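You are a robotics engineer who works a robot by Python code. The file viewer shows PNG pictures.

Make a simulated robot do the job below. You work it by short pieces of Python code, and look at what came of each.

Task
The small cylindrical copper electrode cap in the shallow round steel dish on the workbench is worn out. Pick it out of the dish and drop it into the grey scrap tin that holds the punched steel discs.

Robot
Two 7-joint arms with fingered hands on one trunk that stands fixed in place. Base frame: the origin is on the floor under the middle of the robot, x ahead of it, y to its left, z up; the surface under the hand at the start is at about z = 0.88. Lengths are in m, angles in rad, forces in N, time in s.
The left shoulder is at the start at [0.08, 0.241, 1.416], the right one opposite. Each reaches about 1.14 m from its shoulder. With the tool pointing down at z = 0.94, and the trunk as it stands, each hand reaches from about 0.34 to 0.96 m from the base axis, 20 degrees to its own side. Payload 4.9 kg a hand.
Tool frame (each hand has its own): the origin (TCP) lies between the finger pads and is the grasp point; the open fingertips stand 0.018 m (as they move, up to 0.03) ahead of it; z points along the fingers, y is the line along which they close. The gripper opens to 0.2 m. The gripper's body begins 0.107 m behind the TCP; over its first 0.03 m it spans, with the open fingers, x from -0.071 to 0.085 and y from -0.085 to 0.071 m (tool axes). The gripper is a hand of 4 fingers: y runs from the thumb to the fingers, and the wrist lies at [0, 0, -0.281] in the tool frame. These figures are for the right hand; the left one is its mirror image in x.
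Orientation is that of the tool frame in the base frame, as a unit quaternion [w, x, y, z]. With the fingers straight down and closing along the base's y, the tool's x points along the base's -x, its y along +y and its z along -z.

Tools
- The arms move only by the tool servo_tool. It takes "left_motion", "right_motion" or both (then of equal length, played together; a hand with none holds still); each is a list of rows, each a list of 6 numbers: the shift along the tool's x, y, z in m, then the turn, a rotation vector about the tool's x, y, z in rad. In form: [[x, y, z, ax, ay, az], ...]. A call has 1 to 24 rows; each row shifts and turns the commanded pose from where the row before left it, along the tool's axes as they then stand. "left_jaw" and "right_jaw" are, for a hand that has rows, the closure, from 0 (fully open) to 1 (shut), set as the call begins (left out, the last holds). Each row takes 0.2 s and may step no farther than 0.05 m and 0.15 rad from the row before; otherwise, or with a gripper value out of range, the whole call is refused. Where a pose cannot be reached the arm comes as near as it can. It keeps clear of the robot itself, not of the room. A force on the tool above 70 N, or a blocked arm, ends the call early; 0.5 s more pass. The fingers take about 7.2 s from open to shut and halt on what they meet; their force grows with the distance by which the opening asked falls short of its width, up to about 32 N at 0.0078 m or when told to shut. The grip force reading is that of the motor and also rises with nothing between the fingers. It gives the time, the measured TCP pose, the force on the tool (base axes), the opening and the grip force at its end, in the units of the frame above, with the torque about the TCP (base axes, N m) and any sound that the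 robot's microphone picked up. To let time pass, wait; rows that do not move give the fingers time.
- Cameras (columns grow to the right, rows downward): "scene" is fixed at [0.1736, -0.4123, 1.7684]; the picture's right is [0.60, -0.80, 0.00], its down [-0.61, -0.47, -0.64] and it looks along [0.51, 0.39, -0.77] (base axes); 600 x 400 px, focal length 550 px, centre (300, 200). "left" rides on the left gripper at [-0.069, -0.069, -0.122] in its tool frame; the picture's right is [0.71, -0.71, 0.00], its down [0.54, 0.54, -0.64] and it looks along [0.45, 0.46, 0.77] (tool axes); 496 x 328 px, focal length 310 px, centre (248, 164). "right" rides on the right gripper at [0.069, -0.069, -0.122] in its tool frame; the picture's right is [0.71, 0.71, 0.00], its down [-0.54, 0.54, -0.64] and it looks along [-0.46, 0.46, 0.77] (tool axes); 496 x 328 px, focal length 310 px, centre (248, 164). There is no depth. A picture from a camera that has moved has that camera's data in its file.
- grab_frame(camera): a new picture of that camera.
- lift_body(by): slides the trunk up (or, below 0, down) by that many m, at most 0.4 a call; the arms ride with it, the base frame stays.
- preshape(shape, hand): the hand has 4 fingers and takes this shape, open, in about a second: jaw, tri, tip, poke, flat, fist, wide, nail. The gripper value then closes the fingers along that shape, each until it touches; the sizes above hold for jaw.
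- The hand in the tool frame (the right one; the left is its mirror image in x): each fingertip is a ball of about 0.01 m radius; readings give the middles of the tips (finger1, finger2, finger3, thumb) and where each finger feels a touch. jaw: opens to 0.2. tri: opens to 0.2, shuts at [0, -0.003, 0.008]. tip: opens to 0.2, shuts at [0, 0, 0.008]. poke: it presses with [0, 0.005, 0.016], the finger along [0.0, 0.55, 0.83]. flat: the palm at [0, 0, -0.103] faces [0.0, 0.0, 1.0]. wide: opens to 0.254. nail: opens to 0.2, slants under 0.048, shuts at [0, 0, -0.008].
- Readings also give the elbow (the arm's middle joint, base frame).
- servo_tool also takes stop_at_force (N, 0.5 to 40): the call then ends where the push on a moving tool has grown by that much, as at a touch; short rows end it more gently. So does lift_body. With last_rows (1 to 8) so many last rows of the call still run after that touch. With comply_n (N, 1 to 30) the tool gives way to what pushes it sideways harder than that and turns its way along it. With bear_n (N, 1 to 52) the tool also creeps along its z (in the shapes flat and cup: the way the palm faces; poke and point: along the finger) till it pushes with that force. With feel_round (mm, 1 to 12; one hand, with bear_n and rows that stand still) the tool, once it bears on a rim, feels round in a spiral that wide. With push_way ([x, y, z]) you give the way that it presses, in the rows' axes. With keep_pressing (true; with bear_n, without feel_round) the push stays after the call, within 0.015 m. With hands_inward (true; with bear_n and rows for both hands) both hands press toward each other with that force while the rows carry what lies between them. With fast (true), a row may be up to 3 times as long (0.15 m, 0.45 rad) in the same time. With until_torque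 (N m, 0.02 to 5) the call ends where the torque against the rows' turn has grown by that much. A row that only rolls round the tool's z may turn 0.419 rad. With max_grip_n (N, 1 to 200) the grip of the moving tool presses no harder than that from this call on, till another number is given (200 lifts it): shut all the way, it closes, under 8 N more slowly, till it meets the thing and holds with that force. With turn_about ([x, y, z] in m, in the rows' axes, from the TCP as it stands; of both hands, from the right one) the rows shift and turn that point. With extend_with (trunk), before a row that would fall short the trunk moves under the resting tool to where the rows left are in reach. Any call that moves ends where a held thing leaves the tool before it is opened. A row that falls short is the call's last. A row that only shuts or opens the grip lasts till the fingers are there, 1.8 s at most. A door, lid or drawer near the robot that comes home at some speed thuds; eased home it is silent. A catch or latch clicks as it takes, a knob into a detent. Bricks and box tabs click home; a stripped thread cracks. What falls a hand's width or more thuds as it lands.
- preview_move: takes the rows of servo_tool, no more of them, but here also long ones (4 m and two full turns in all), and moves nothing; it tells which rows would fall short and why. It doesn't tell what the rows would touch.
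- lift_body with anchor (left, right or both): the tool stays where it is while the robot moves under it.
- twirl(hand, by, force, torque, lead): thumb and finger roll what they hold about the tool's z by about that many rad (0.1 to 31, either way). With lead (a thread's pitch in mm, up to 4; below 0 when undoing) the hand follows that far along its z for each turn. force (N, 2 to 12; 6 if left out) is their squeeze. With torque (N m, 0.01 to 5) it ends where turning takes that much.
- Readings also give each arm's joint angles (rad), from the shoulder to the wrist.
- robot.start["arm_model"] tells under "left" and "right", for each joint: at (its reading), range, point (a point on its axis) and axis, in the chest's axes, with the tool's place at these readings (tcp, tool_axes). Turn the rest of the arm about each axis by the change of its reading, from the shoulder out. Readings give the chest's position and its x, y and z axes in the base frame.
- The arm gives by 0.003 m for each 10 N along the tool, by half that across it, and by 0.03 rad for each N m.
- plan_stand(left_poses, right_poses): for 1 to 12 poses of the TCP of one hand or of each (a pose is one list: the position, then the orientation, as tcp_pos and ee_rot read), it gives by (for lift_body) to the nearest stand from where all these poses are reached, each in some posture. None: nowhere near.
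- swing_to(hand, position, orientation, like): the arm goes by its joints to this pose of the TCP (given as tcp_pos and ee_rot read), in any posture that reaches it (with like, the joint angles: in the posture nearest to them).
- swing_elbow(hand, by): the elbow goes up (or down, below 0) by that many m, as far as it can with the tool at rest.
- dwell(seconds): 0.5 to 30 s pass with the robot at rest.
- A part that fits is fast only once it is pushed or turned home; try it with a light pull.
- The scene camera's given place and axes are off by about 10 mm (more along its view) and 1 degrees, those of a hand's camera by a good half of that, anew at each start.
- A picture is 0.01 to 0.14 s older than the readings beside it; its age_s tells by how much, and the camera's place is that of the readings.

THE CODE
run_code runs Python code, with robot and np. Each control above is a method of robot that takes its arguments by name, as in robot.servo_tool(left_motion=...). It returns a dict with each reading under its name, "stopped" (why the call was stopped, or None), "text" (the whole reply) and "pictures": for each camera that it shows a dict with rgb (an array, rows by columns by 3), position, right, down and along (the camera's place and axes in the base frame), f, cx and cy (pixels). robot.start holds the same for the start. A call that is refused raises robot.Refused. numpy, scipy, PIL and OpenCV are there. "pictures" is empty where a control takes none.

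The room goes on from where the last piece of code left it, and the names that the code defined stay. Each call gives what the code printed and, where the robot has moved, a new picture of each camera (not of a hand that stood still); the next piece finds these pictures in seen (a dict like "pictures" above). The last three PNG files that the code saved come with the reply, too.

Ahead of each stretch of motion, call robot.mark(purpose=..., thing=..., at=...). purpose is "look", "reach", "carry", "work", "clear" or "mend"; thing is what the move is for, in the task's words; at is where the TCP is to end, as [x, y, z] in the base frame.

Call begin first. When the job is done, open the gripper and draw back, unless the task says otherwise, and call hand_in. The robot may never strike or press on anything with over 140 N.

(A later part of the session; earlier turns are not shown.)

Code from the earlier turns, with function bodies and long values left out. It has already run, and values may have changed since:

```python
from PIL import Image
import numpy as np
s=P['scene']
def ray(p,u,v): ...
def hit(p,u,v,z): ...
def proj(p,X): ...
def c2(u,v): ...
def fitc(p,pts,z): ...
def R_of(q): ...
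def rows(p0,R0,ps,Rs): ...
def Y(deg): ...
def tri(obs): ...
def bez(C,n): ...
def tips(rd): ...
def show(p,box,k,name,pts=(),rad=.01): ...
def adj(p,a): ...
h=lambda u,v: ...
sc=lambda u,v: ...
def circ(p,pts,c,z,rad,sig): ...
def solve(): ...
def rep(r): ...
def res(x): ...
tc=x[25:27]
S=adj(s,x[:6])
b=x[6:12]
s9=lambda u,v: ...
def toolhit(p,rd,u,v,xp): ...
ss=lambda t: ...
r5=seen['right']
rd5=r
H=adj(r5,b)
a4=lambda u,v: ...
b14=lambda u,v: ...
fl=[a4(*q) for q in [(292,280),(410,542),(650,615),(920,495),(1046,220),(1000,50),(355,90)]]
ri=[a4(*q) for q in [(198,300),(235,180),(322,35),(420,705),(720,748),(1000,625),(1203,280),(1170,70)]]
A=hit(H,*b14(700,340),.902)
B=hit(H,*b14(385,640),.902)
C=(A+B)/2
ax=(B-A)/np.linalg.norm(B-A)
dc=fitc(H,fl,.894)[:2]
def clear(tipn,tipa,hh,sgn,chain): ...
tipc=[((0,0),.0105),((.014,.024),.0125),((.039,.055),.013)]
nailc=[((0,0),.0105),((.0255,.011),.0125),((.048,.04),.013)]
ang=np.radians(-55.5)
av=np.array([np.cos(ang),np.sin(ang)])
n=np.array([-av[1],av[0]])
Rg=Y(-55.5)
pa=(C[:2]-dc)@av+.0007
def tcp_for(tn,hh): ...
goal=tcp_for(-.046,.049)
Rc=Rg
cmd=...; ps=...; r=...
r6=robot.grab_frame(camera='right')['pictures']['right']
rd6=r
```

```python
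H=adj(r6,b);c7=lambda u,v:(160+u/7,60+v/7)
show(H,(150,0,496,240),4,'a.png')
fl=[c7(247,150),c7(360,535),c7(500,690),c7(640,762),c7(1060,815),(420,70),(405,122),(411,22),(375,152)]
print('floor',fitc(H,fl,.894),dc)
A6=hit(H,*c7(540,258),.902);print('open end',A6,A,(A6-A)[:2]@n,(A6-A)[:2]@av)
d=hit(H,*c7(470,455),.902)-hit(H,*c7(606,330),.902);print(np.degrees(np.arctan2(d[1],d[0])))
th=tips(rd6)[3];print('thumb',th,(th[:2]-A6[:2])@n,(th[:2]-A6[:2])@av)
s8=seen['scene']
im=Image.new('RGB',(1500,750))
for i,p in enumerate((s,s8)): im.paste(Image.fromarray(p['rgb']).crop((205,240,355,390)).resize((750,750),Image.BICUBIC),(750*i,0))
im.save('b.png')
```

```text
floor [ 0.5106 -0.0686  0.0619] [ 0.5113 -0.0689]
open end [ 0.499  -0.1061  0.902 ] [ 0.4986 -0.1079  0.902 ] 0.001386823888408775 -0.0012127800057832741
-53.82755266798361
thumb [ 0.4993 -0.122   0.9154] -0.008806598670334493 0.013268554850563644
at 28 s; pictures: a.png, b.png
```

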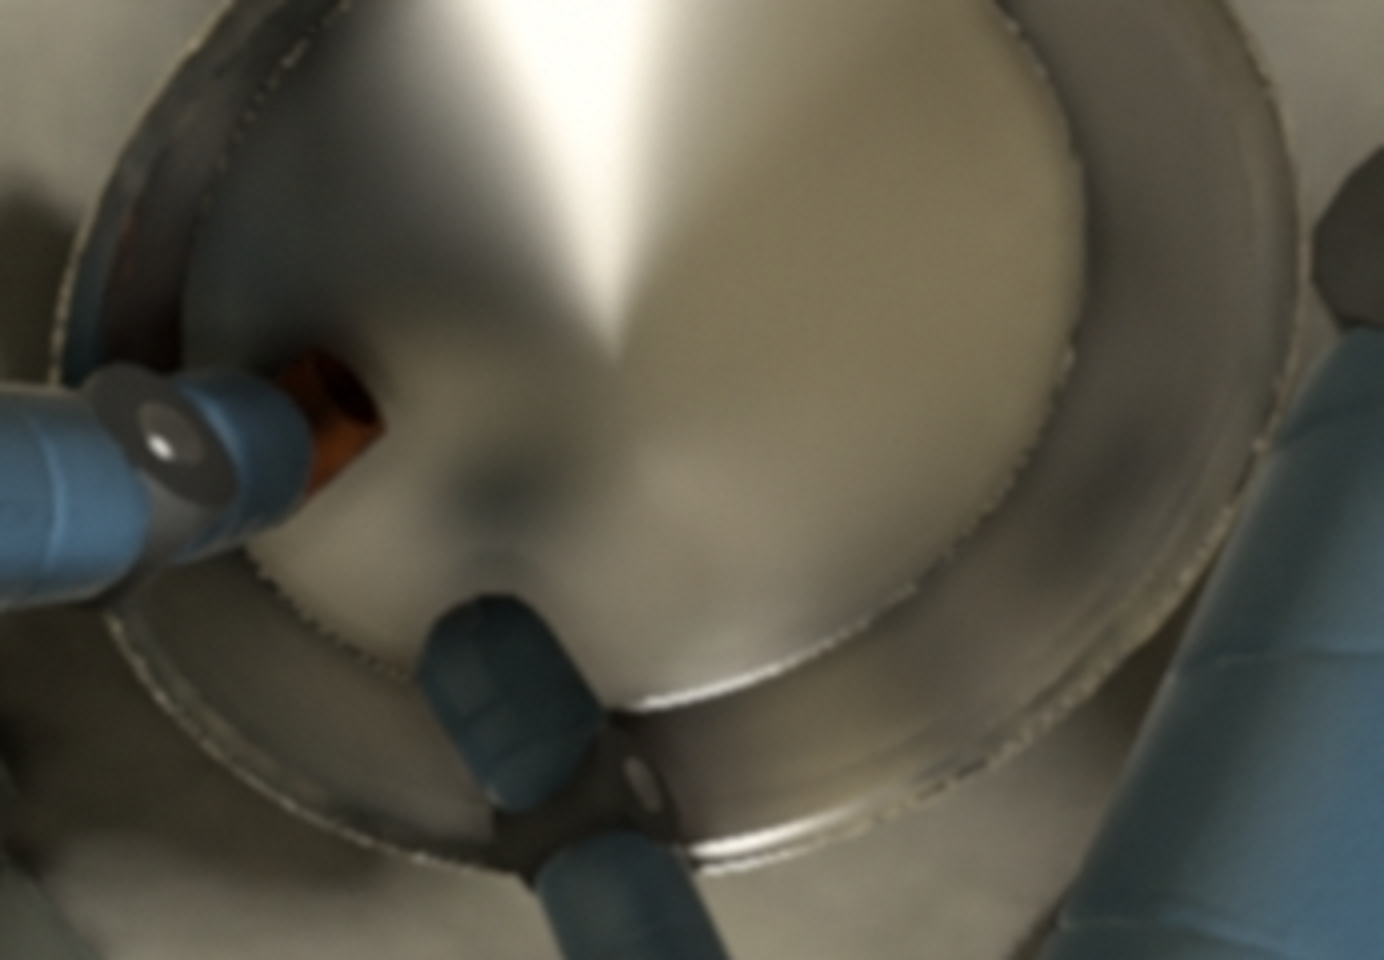

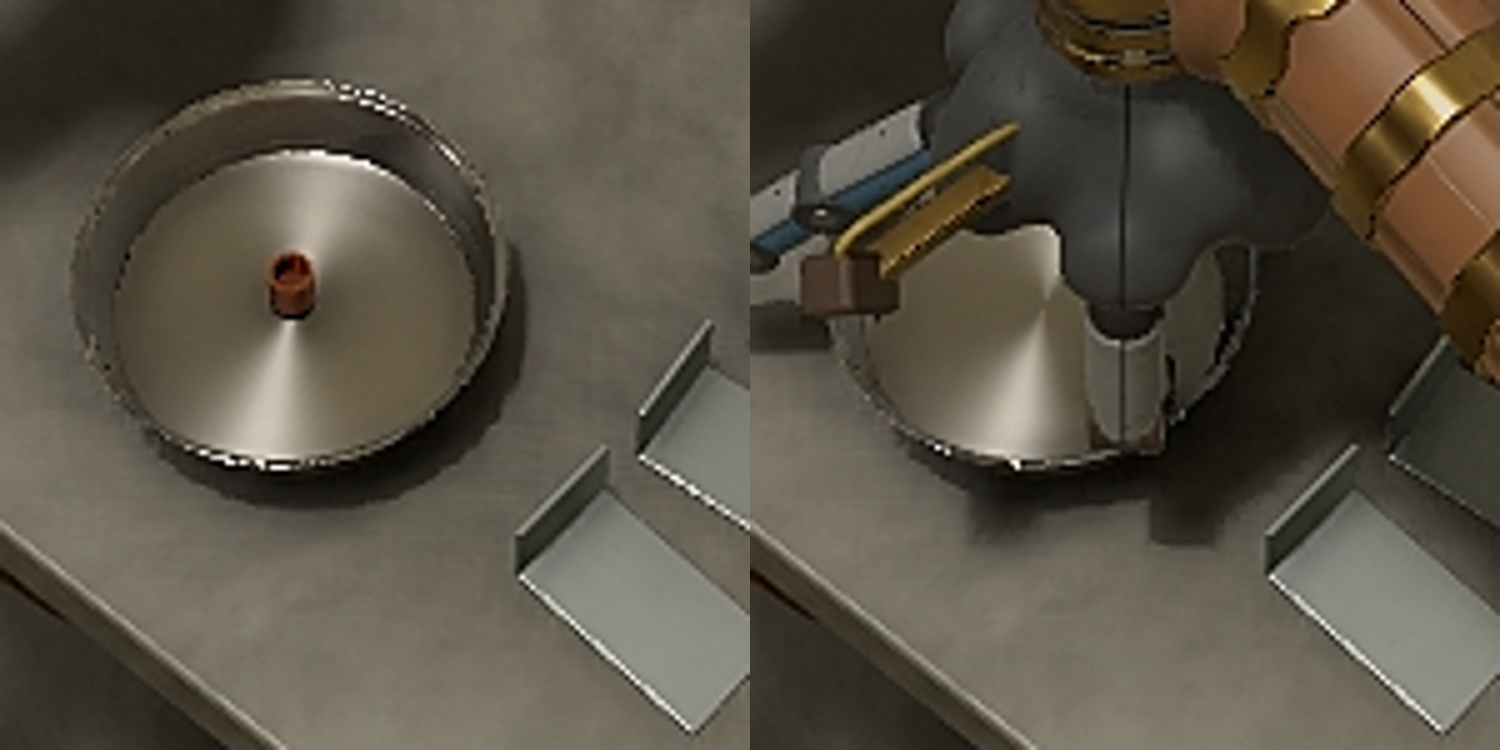

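```python
p=np.array(rd6['right_tcp_pos'])
robot.mark(purpose='mend',thing='copper electrode cap',at=[*(p[:2]+n*.022).tolist(),float(p[2])])
r=robot.servo_tool(right_motion=[[0,.022/12,0,0,0,0]]*12,bear_n=1.2)
rep(r)
r7=robot.grab_frame(camera='right')['pictures']['right'];rd7=r
show(adj(r7,b),(160,60,330,220),7,'a.png',tips(r))
```

```text
time: 31.1
right_tcp_pos: [0.5365, -0.0966, 0.9246]
right_ee_rot: [-0.002, 0.466, 0.885, 0.0]
right_contact_force: [-0.1, -0.9, 1.5]
right_wrist_torque: [-0.07, 0.02, 0.01]
right_width: 0.029
right_finger_force: 0.0
right_shape: tip
right_fingertips: [[0.1457, 0.0004, -0.0126], [0.0, 0.0244, 0.0079], [-0.1467, -0.0005, -0.0133], [0.0004, -0.0241, 0.0081]]
right_touch: [-, -, -, [-0.0005, -0.019, 0.0151]]
right_joint angles: [0.773, 1.08, -1.759, 2.049, 1.051, -1.639, 0.702]
right_elbow: [0.3893, -0.4844, 1.1985]
right joints allow a turn about the tool's z of: [2.618, -3.84]
at 31 s; pictures: scene, right, a.png
```

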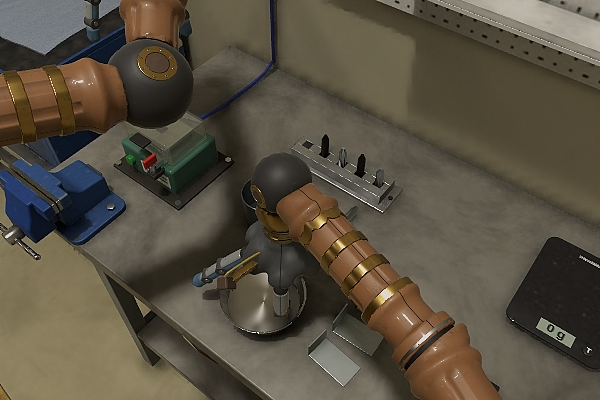

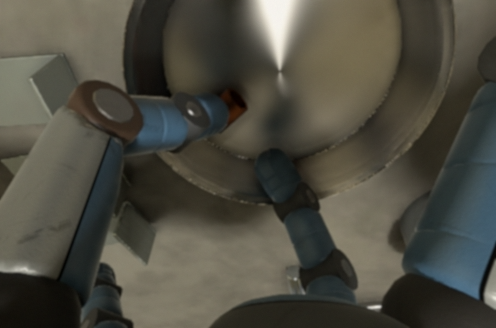

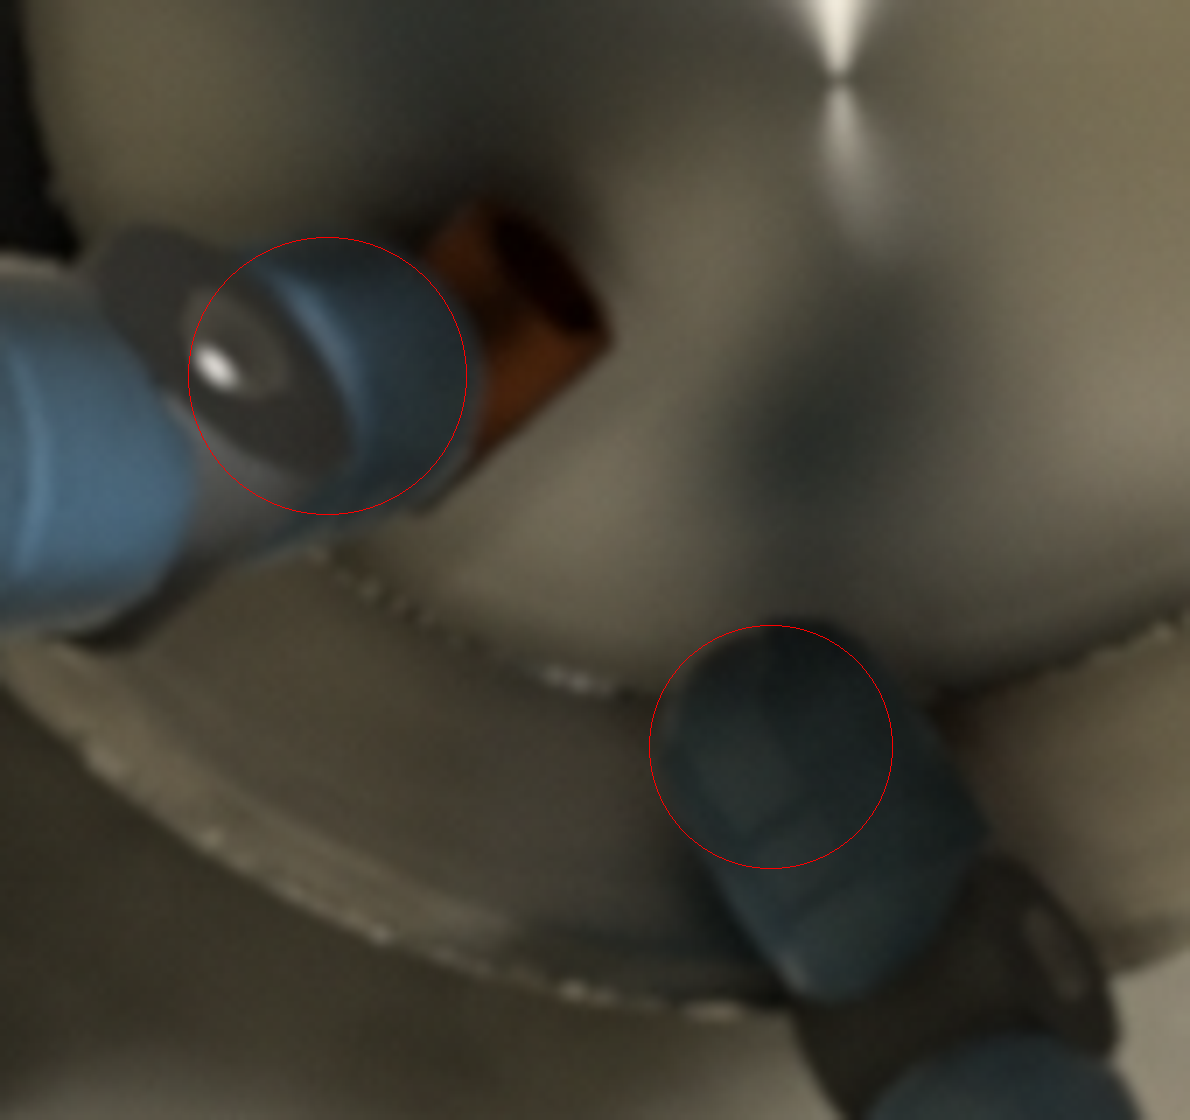

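```python
H=adj(r7,b);A7=hit(H,*c7(546,268),.902);p=np.array(rd7['right_tcp_pos'])
off=A7[:2]+av*.0125-p[:2];print('cap from tcp (n,a)',off@n,off@av,'dish',hit(H,*c7(838,80),.894))
o=np.array([*off,0])
ps=[p+o*f+[0,0,dz] for f,dz in [(.03,.0012),(.15,.0018),(.4,.001),(.7,-.002),(.92,-.0055),(1,-.008),(1,-.0092)]]
robot.mark(purpose='reach',thing='copper electrode cap',at=ps[-1].tolist())
r=robot.servo_tool(right_motion=rows(p,Rg,ps,[Rg]*len(ps)),stop_at_force=4);rep(r)
r8=robot.grab_frame(camera='right')['pictures']['right'];rd8=r
show(adj(r8,b),(160,60,330,220),7,'a.png',tips(r))
```

```text
cap from tcp (n,a) -0.013996376451785895 0.0004144644345362314 dish [ 0.5105 -0.0706  0.894 ]
time: 33.0
right_tcp_pos: [0.525, -0.1023, 0.9153]
right_ee_rot: [-0.002, 0.466, 0.885, 0.0]
right_contact_force: [0.2, -0.3, 0.4]
right_wrist_torque: [0.01, -0.01, -0.01]
right_width: 0.0269
right_finger_force: 0.1
right_shape: tip
right_fingertips: [[0.1457, 0.0004, -0.0126], [0.0, 0.0244, 0.0079], [-0.1467, -0.0005, -0.0133], [0.0003, -0.0238, 0.0092]]
right_joint angles: [0.808, 1.07, -1.791, 2.075, 1.028, -1.634, 0.703]
right_elbow: [0.3771, -0.4967, 1.196]
right joints allow a turn about the tool's z of: [2.618, -4.014]
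at 33 s; pictures: scene, right, a.png
```

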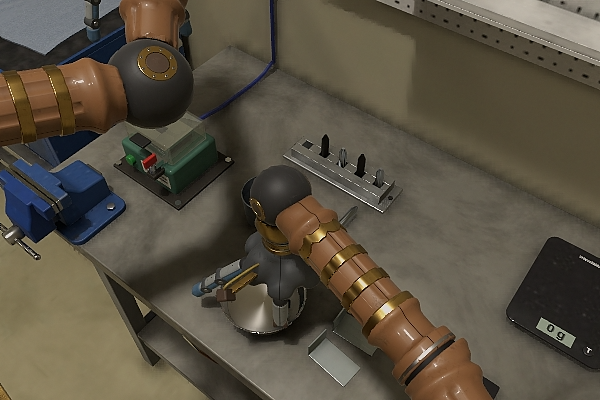

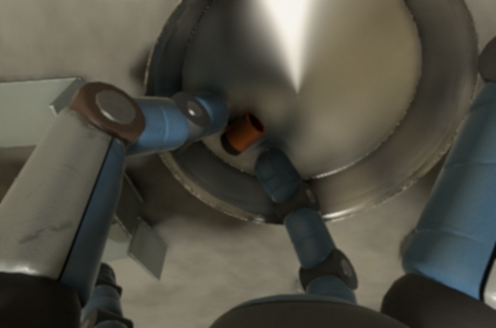

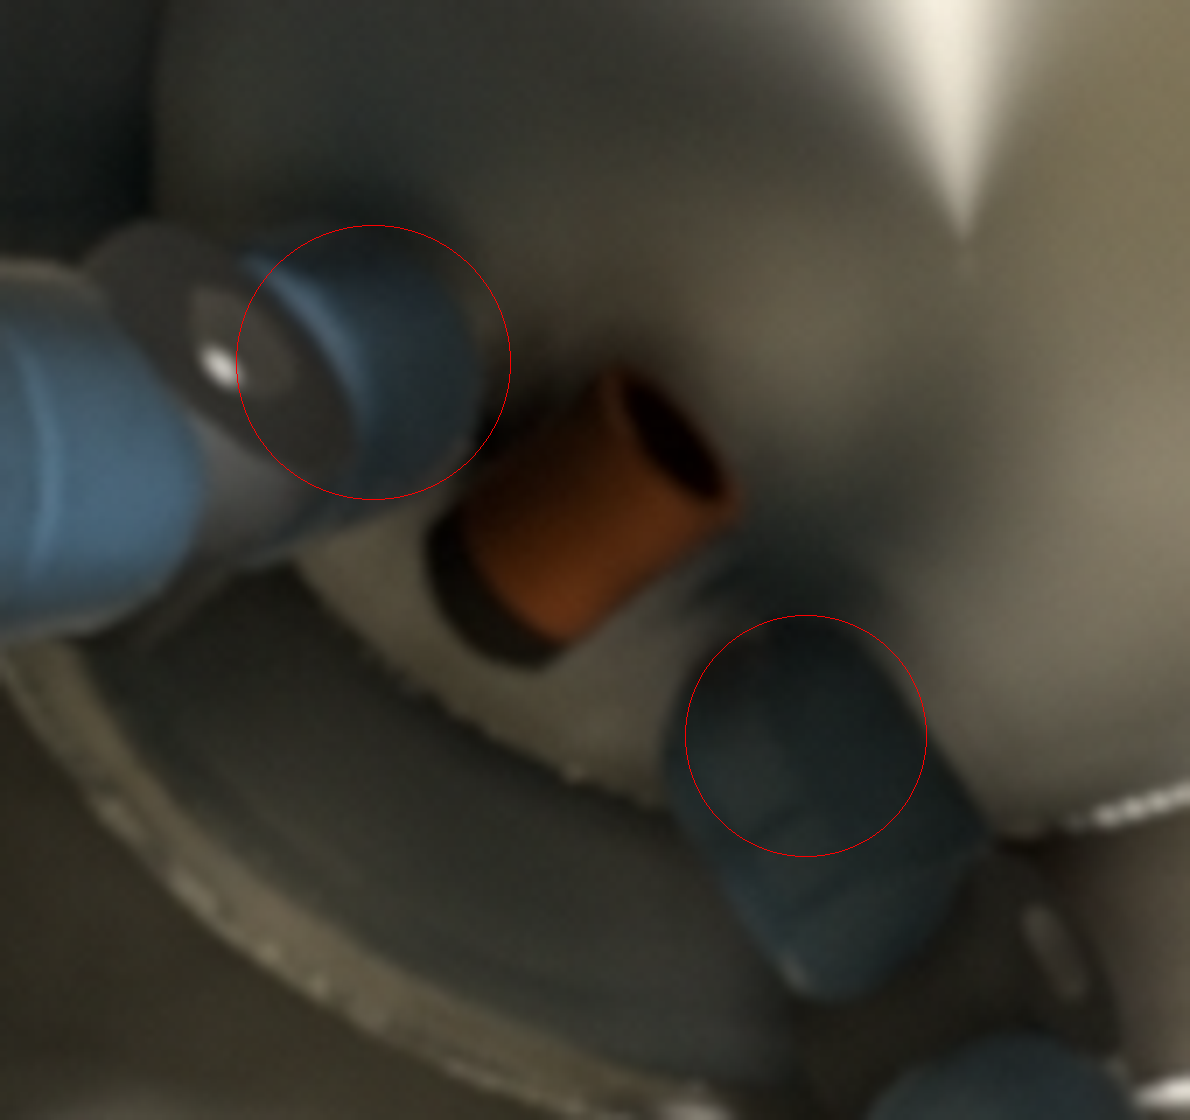

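```python
Z=[0,0,0,0,0,0]
r=robot.servo_tool(right_motion=[Z]*2,bear_n=3);rep(r)
r=robot.servo_tool(right_motion=[Z]*4,right_jaw=1.0,max_grip_n=5,bear_n=3);rep(r)
r9=robot.grab_frame(camera='right')['pictures']['right'];rd9=r
show(r9,(160,60,330,220),7,'a.png')
```

```text
time: 33.7
right_tcp_pos: [0.5246, -0.1037, 0.9133]
right_ee_rot: [-0.002, 0.466, 0.885, 0.0]
right_contact_force: [0.1, 0.6, 0.8]
right_mean force: [-0.01, 0.18, 0.42]
right_wrist_torque: [-0.02, 0.0, 0.0]
right_width: 0.0269
right_finger_force: 0.1
right_shape: tip
right_fingertips: [[0.1457, 0.0004, -0.0126], [0.0, 0.0244, 0.0079], [-0.1467, -0.0005, -0.0133], [-0.0002, -0.0228, 0.0079]]
right_touch: [-, -, -, [-0.0025, -0.0245, 0.0198]]
right_joint angles: [0.81, 1.068, -1.792, 2.073, 1.026, -1.63, 0.702]
right_elbow: [0.3771, -0.4948, 1.193]
right joints allow a turn about the tool's z of: [2.618, -4.014]
time: 35.6
right_tcp_pos: [0.5249, -0.1038, 0.9136]
right_ee_rot: [-0.002, 0.467, 0.884, 0.001]
right_contact_force: [0.1, -0.3, 3.0]
right_mean force: [-0.29, -0.11, 2.69]
right_wrist_torque: [-0.03, 0.0, -0.06]
right_width: 0.0083
right_finger_force: 4.9
right_shape: tip
right_fingertips: [[0.1219, 0.0, 0.0028], [-0.0001, 0.016, 0.0086], [-0.1231, -0.0002, 0.0017], [0.0, -0.0134, 0.0085]]
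right_touch: [[0.1104, 0.0012, -0.0081], [0.0001, 0.0087, 0.0115], -, [0.0001, -0.0088, 0.0122]]
right_joint angles: [0.808, 1.068, -1.792, 2.072, 1.026, -1.632, 0.702]
right_elbow: [0.3774, -0.4919, 1.1917]
right joints allow a turn about the tool's z of: [2.618, -4.014]
at 36 s; pictures: scene, right, a.png
```

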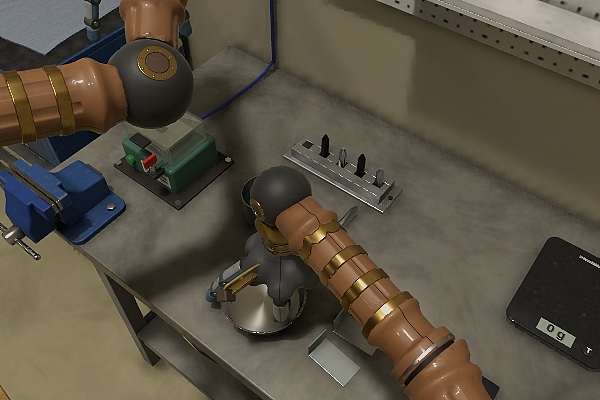

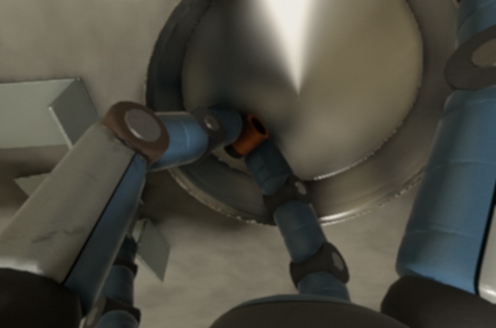

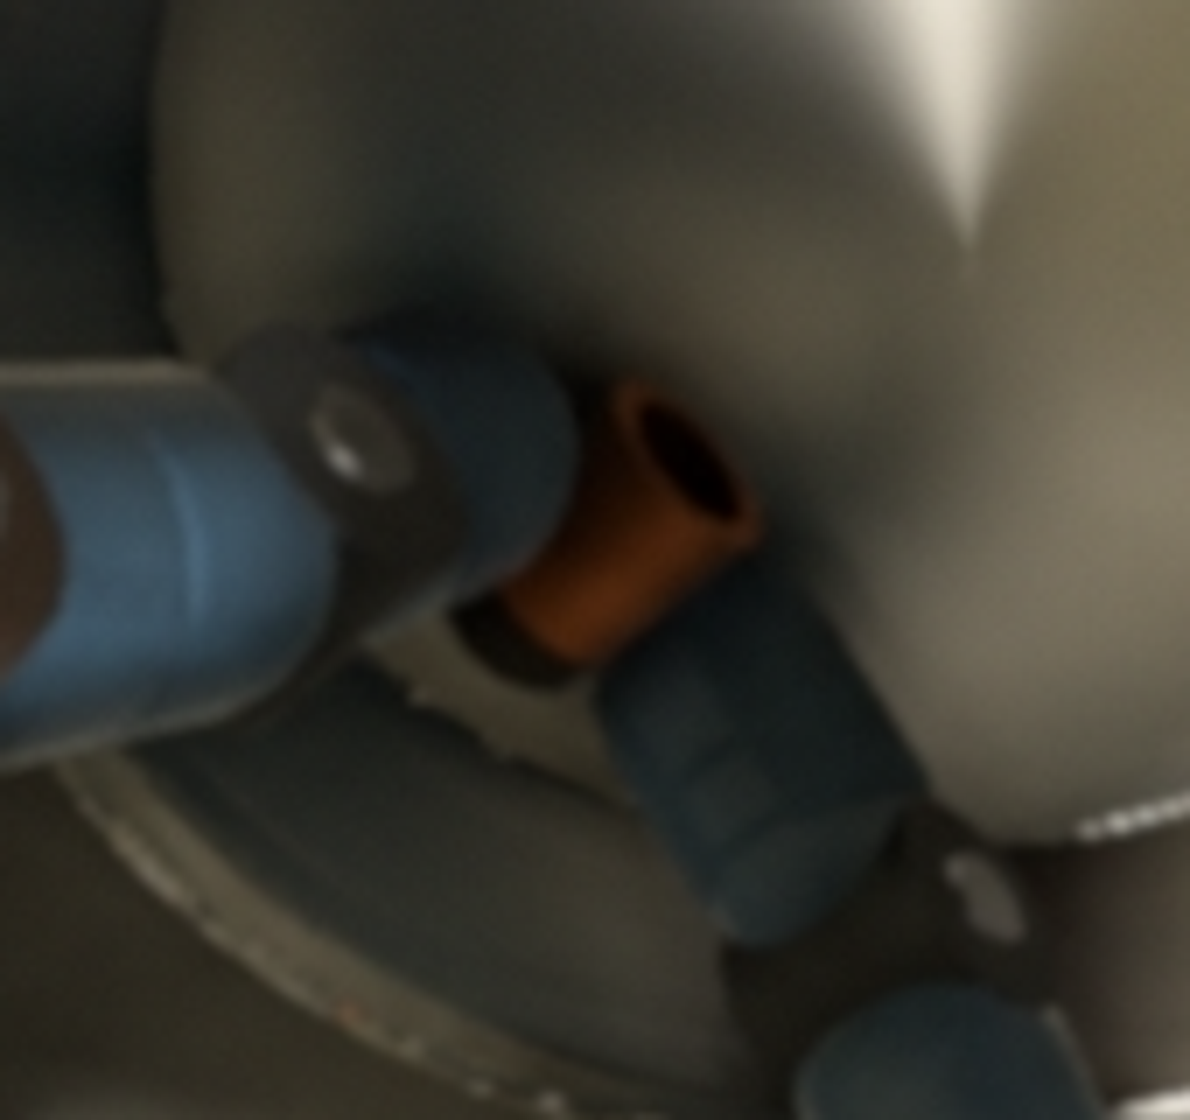

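```python
robot.mark(purpose='carry',thing='copper electrode cap to the grey scrap tin',at=[float(tc[0]),float(tc[1]),.975])
r=robot.servo_tool(right_motion=[[0,0,-d,0,0,0] for d in (.002,.004,.005,.004)]);rep(r)
r10=robot.grab_frame(camera='right')['pictures']['right'];rd10=r
show(r10,(160,60,330,220),7,'a.png')
```

```text
time: 36.8
right_tcp_pos: [0.5259, -0.1037, 0.9284]
right_ee_rot: [-0.003, 0.465, 0.885, 0.001]
right_contact_force: [-0.7, -0.2, 0.3]
right_wrist_torque: [0.01, 0.01, 0.03]
right_width: 0.0082
right_finger_force: 4.8
right_shape: tip
right_fingertips: [[0.1213, 0.0, 0.0031], [-0.0001, 0.016, 0.0086], [-0.1231, 0.0004, 0.0028], [0.0, -0.0134, 0.0085]]
right_touch: [-, [-0.0003, 0.0091, 0.0112], -, [-0.0005, -0.007, 0.0094]]
right_joint angles: [0.805, 1.077, -1.768, 2.089, 1.045, -1.651, 0.71]
right_elbow: [0.379, -0.4931, 1.1958]
right joints allow a turn about the tool's z of: [2.618, -4.014]
at 37 s; pictures: scene, right, a.png
```

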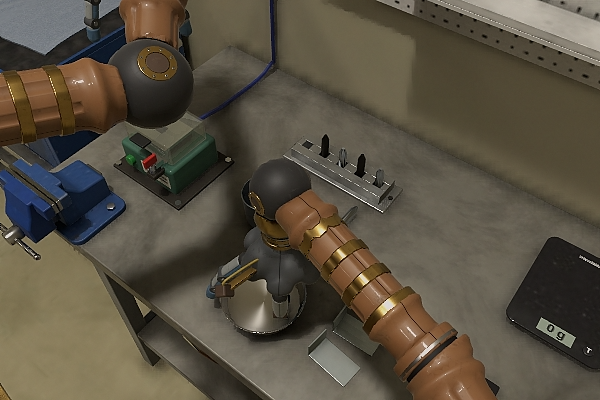

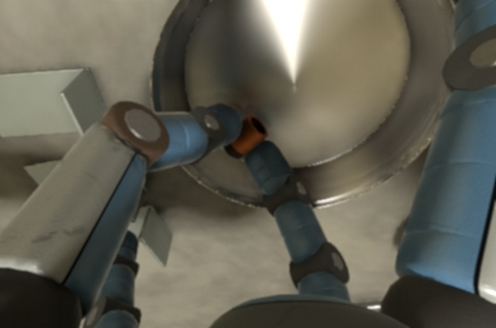

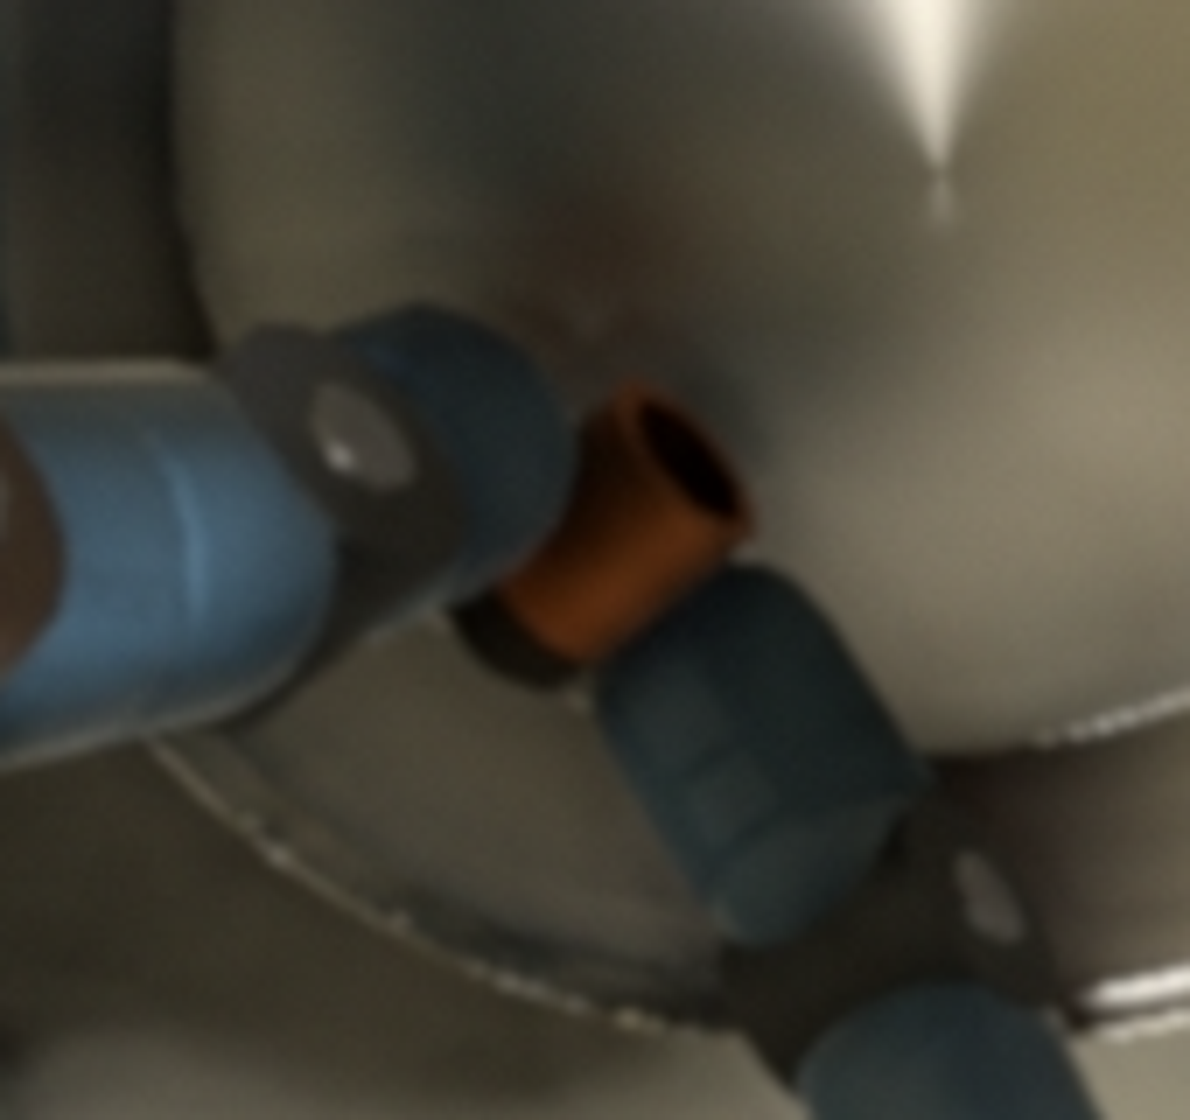

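```python
for nm,q,zs in [('base near',(447,523),[.89]),('base far',(586,402),[.89]),('green near bottom',(437,487),[.895]),('green near top',(430,435),[.94,.96]),('green far bottom',(545,395),[.895]),('cover near top',(418,372),[.99,1.01]),('cover far top',(513,307),[.99,1.01]),('bit',(813,340),[.95,.96]),('bit base',(812,388),[.91]),('bit2',(905,387),[.95])]:
    print(nm,[hit(S,q[0]/2.5,q[1]/2.5,z) for z in zs])
cmd=np.array(rd10['right_tcp_pos']);goal=np.array([*tc,.966])
N=20
ps=bez([cmd,cmd+[0,.005,.06],[.535,-.06,1.015],[*tc,1.03],goal],N)
print(np.array(ps).round(3))
print(robot.preview_move(right_motion=rows(cmd,Rg,ps,[Rg]*N))['text'])
```

```text
base near [array([0.5608, 0.1973, 0.89  ])]
base far [array([0.7269, 0.1995, 0.89  ])]
green near bottom [array([0.5795, 0.2269, 0.895 ])]
green near top [array([0.5921, 0.2372, 0.94  ]), array([0.582 , 0.2215, 0.96  ])]
green far bottom [array([0.7079, 0.2289, 0.895 ])]
cover near top [array([0.6061, 0.2527, 0.99  ]), array([0.5949, 0.2356, 1.01  ])]
cover far top [array([0.704 , 0.2464, 0.99  ]), array([0.6902, 0.2294, 1.01  ])]
bit [array([0.8582, 0.0577, 0.95  ]), array([0.8497, 0.052 , 0.96  ])]
bit base [array([0.8451, 0.047 , 0.91  ])]
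bit2 [array([ 0.8613, -0.0324,  0.95  ])]
[[ 0.526 -0.104  0.93 ]
 [ 0.526 -0.103  0.935]
 [ 0.526 -0.102  0.942]
 [ 0.527 -0.099  0.951]
 [ 0.529 -0.095  0.961]
 [ 0.532 -0.089  0.972]
 [ 0.538 -0.079  0.981]
 [ 0.546 -0.067  0.99 ]
 [ 0.558 -0.052  0.998]
 [ 0.573 -0.035  1.004]
 [ 0.589 -0.017  1.007]
 [ 0.606  0.001  1.008]
 [ 0.623  0.018  1.006]
 [ 0.637  0.033  1.002]
 [ 0.649  0.044  0.995]
 [ 0.657  0.052  0.988]
 [ 0.662  0.056  0.98 ]
 [ 0.664  0.058  0.973]
 [ 0.664  0.058  0.968]
 [ 0.664  0.058  0.966]]
every row is in reach
right fingertips at the last pose, as now bent (base frame): [[0.595, 0.158, 0.962], [0.677, 0.067, 0.956], [0.733, -0.043, 0.962], [0.652, 0.05, 0.956]]
at 37 s; pictures: scene
```

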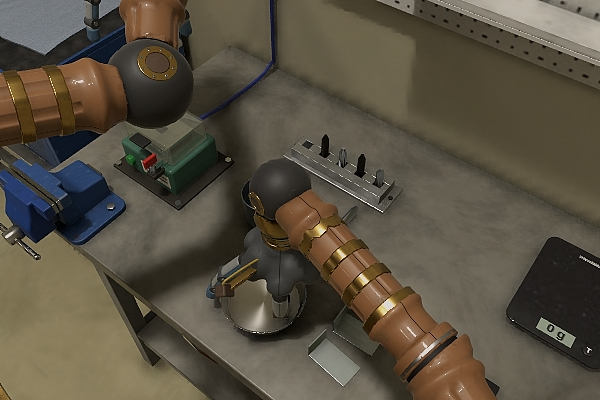

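```python
robot.mark(purpose='carry',thing='copper electrode cap to the grey scrap tin',at=goal.tolist())
r=robot.servo_tool(right_motion=rows(cmd,Rg,ps,[Rg]*N));cmd=goal;rep(r)
r11=robot.grab_frame(camera='right')['pictures']['right'];rd11=r
show(r11,(100,0,400,280),4,'a.png')
```

```text
time: 41.3
right_tcp_pos: [0.6653, 0.0596, 0.9656]
right_ee_rot: [-0.002, 0.465, 0.885, 0.0]
right_contact_force: [0.3, -0.4, -1.1]
right_wrist_torque: [0.03, 0.01, -0.01]
right_width: 0.0082
right_finger_force: 5.1
right_shape: tip
right_fingertips: [[0.1213, 0.0, 0.0031], [-0.0001, 0.016, 0.0086], [-0.1231, 0.0004, 0.0028], [0.0, -0.0134, 0.0085]]
right_touch: [-, [-0.0002, 0.0084, 0.0106], -, [-0.0008, -0.007, 0.0098]]
right_joint angles: [0.291, 1.171, -1.508, 1.555, 1.168, -1.62, 0.639]
right_elbow: [0.4917, -0.3202, 1.2445]
right joints allow a turn about the tool's z of: [2.618, -3.665]
at 41 s; pictures: scene, right, a.png
```

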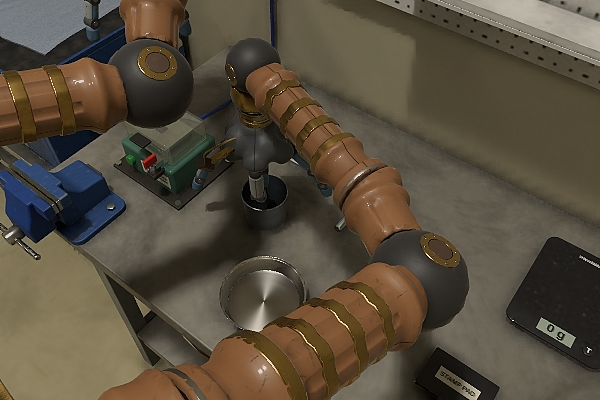

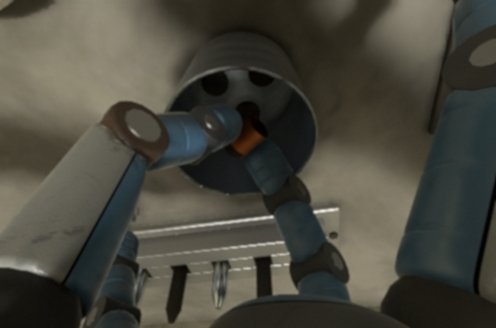

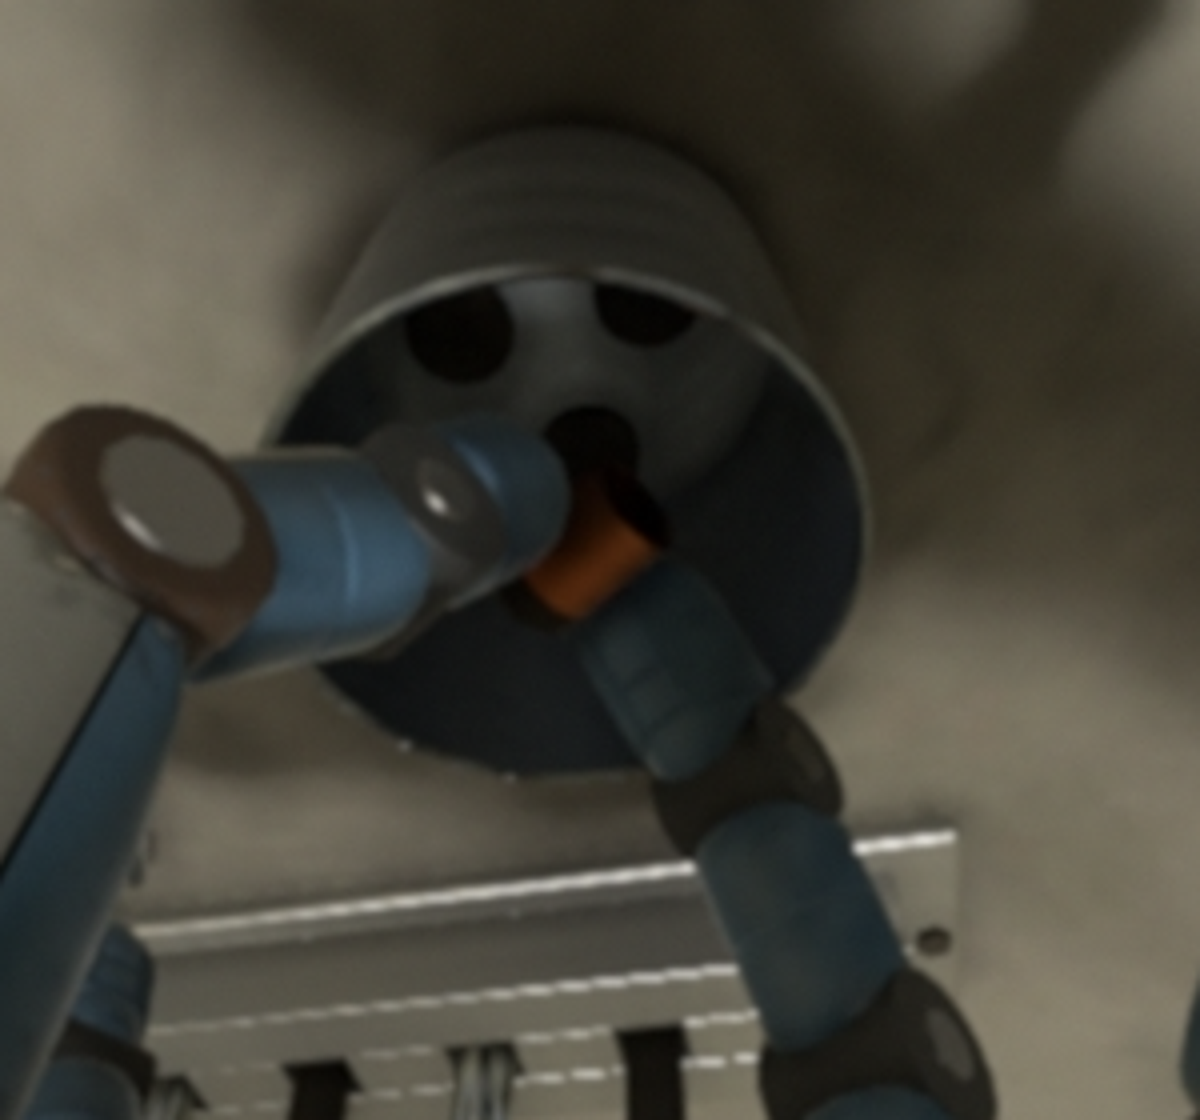

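```python
goal=cmd+[0,0,.12]
robot.mark(purpose='clear',thing='copper electrode cap',at=goal.tolist())
ps=[cmd]*5+bez([cmd,goal],9)
r=robot.servo_tool(right_motion=rows(cmd,Rg,ps,[Rg]*len(ps)),right_jaw=0.83);cmd=goal;rep(r)
r12=robot.grab_frame(camera='right')['pictures']['right']
q=dict(r12);q['rgb']=(255*(r12['rgb']/255)**.6).astype(np.uint8)
show(q,(170,0,320,130),7,'a.png')
s12=robot.grab_frame(camera='scene')['pictures']['scene']
show(s12,(200,150,380,350),5,'b.png')
```

```text
time: 45.8
right_tcp_pos: [0.6631, 0.0574, 1.0834]
right_ee_rot: [-0.002, 0.465, 0.885, 0.0]
right_contact_force: [-0.4, -0.7, -0.3]
right_wrist_torque: [-0.03, 0.01, 0.02]
right_width: 0.0356
right_finger_force: 0.1
right_shape: tip
right_fingertips: [[0.1457, 0.0005, -0.0132], [0.0, 0.0277, 0.0088], [-0.145, 0.0002, -0.0124], [0.0001, -0.0267, 0.0079]]
right_joint angles: [0.284, 1.292, -1.388, 1.628, 1.295, -1.759, 0.689]
right_elbow: [0.5058, -0.3246, 1.3016]
right joints allow a turn about the tool's z of: [2.443, -3.665]
at 46 s; pictures: scene, right, a.png, b.png
```

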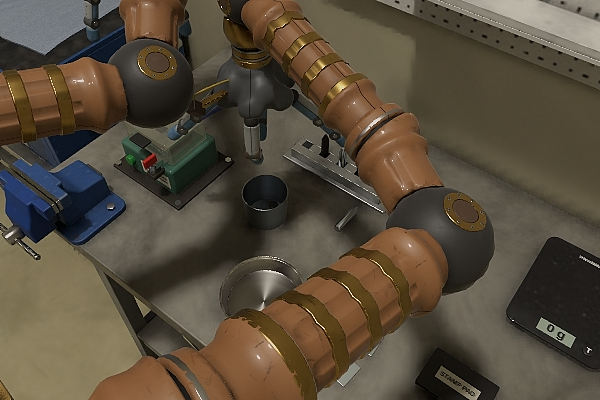

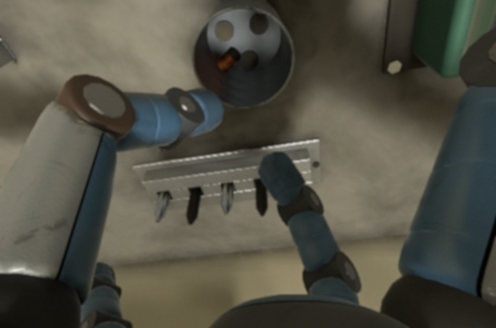

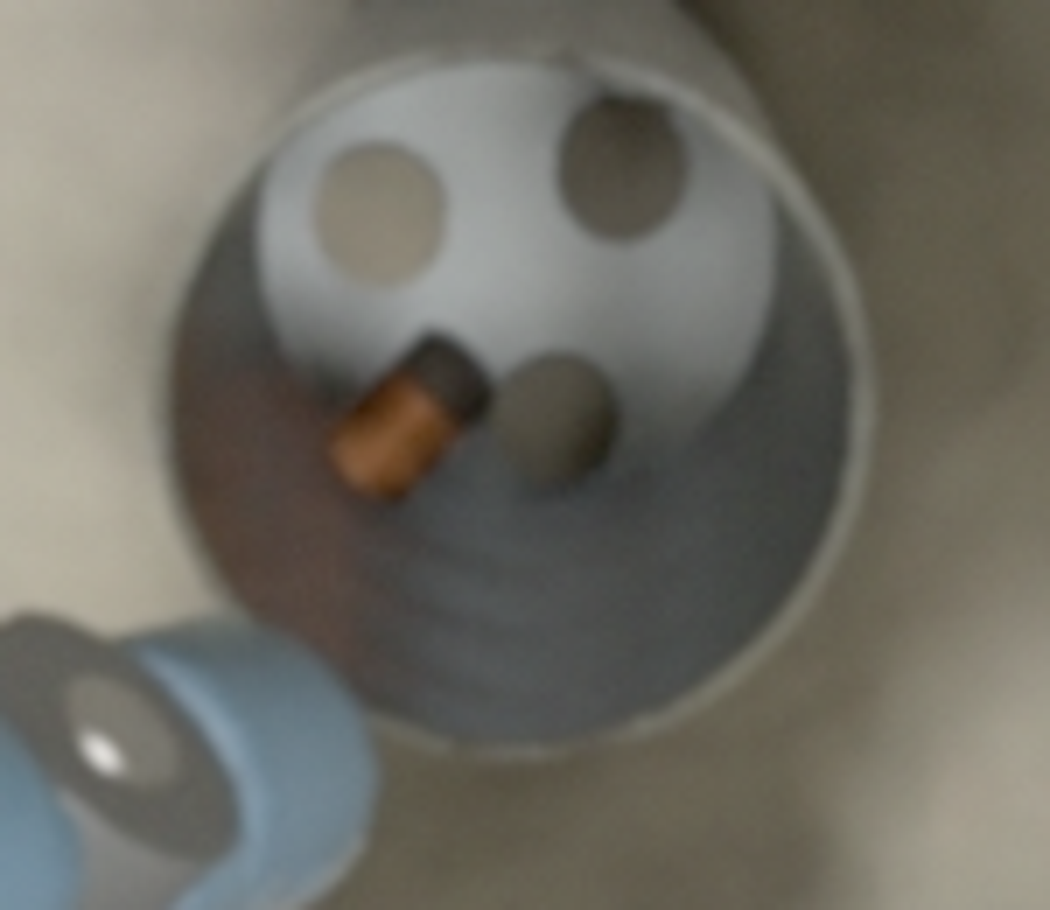

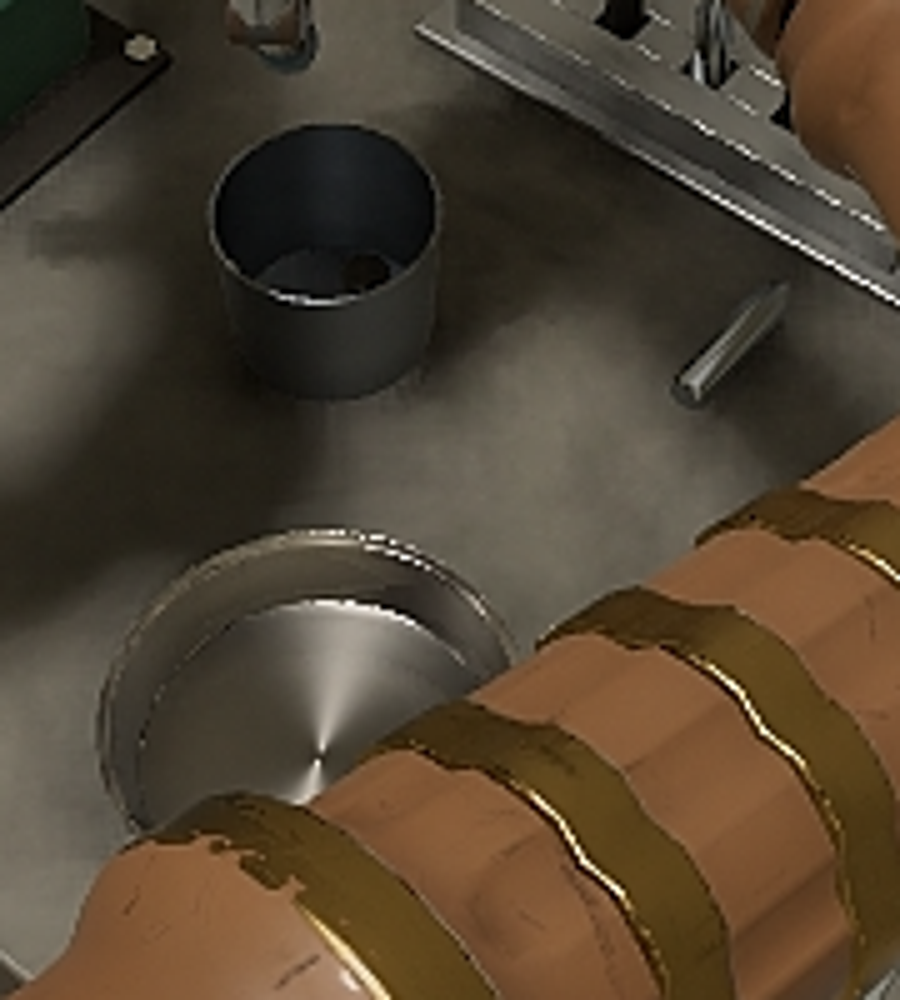

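Request:
hand_in()

```text
Handed in.
```

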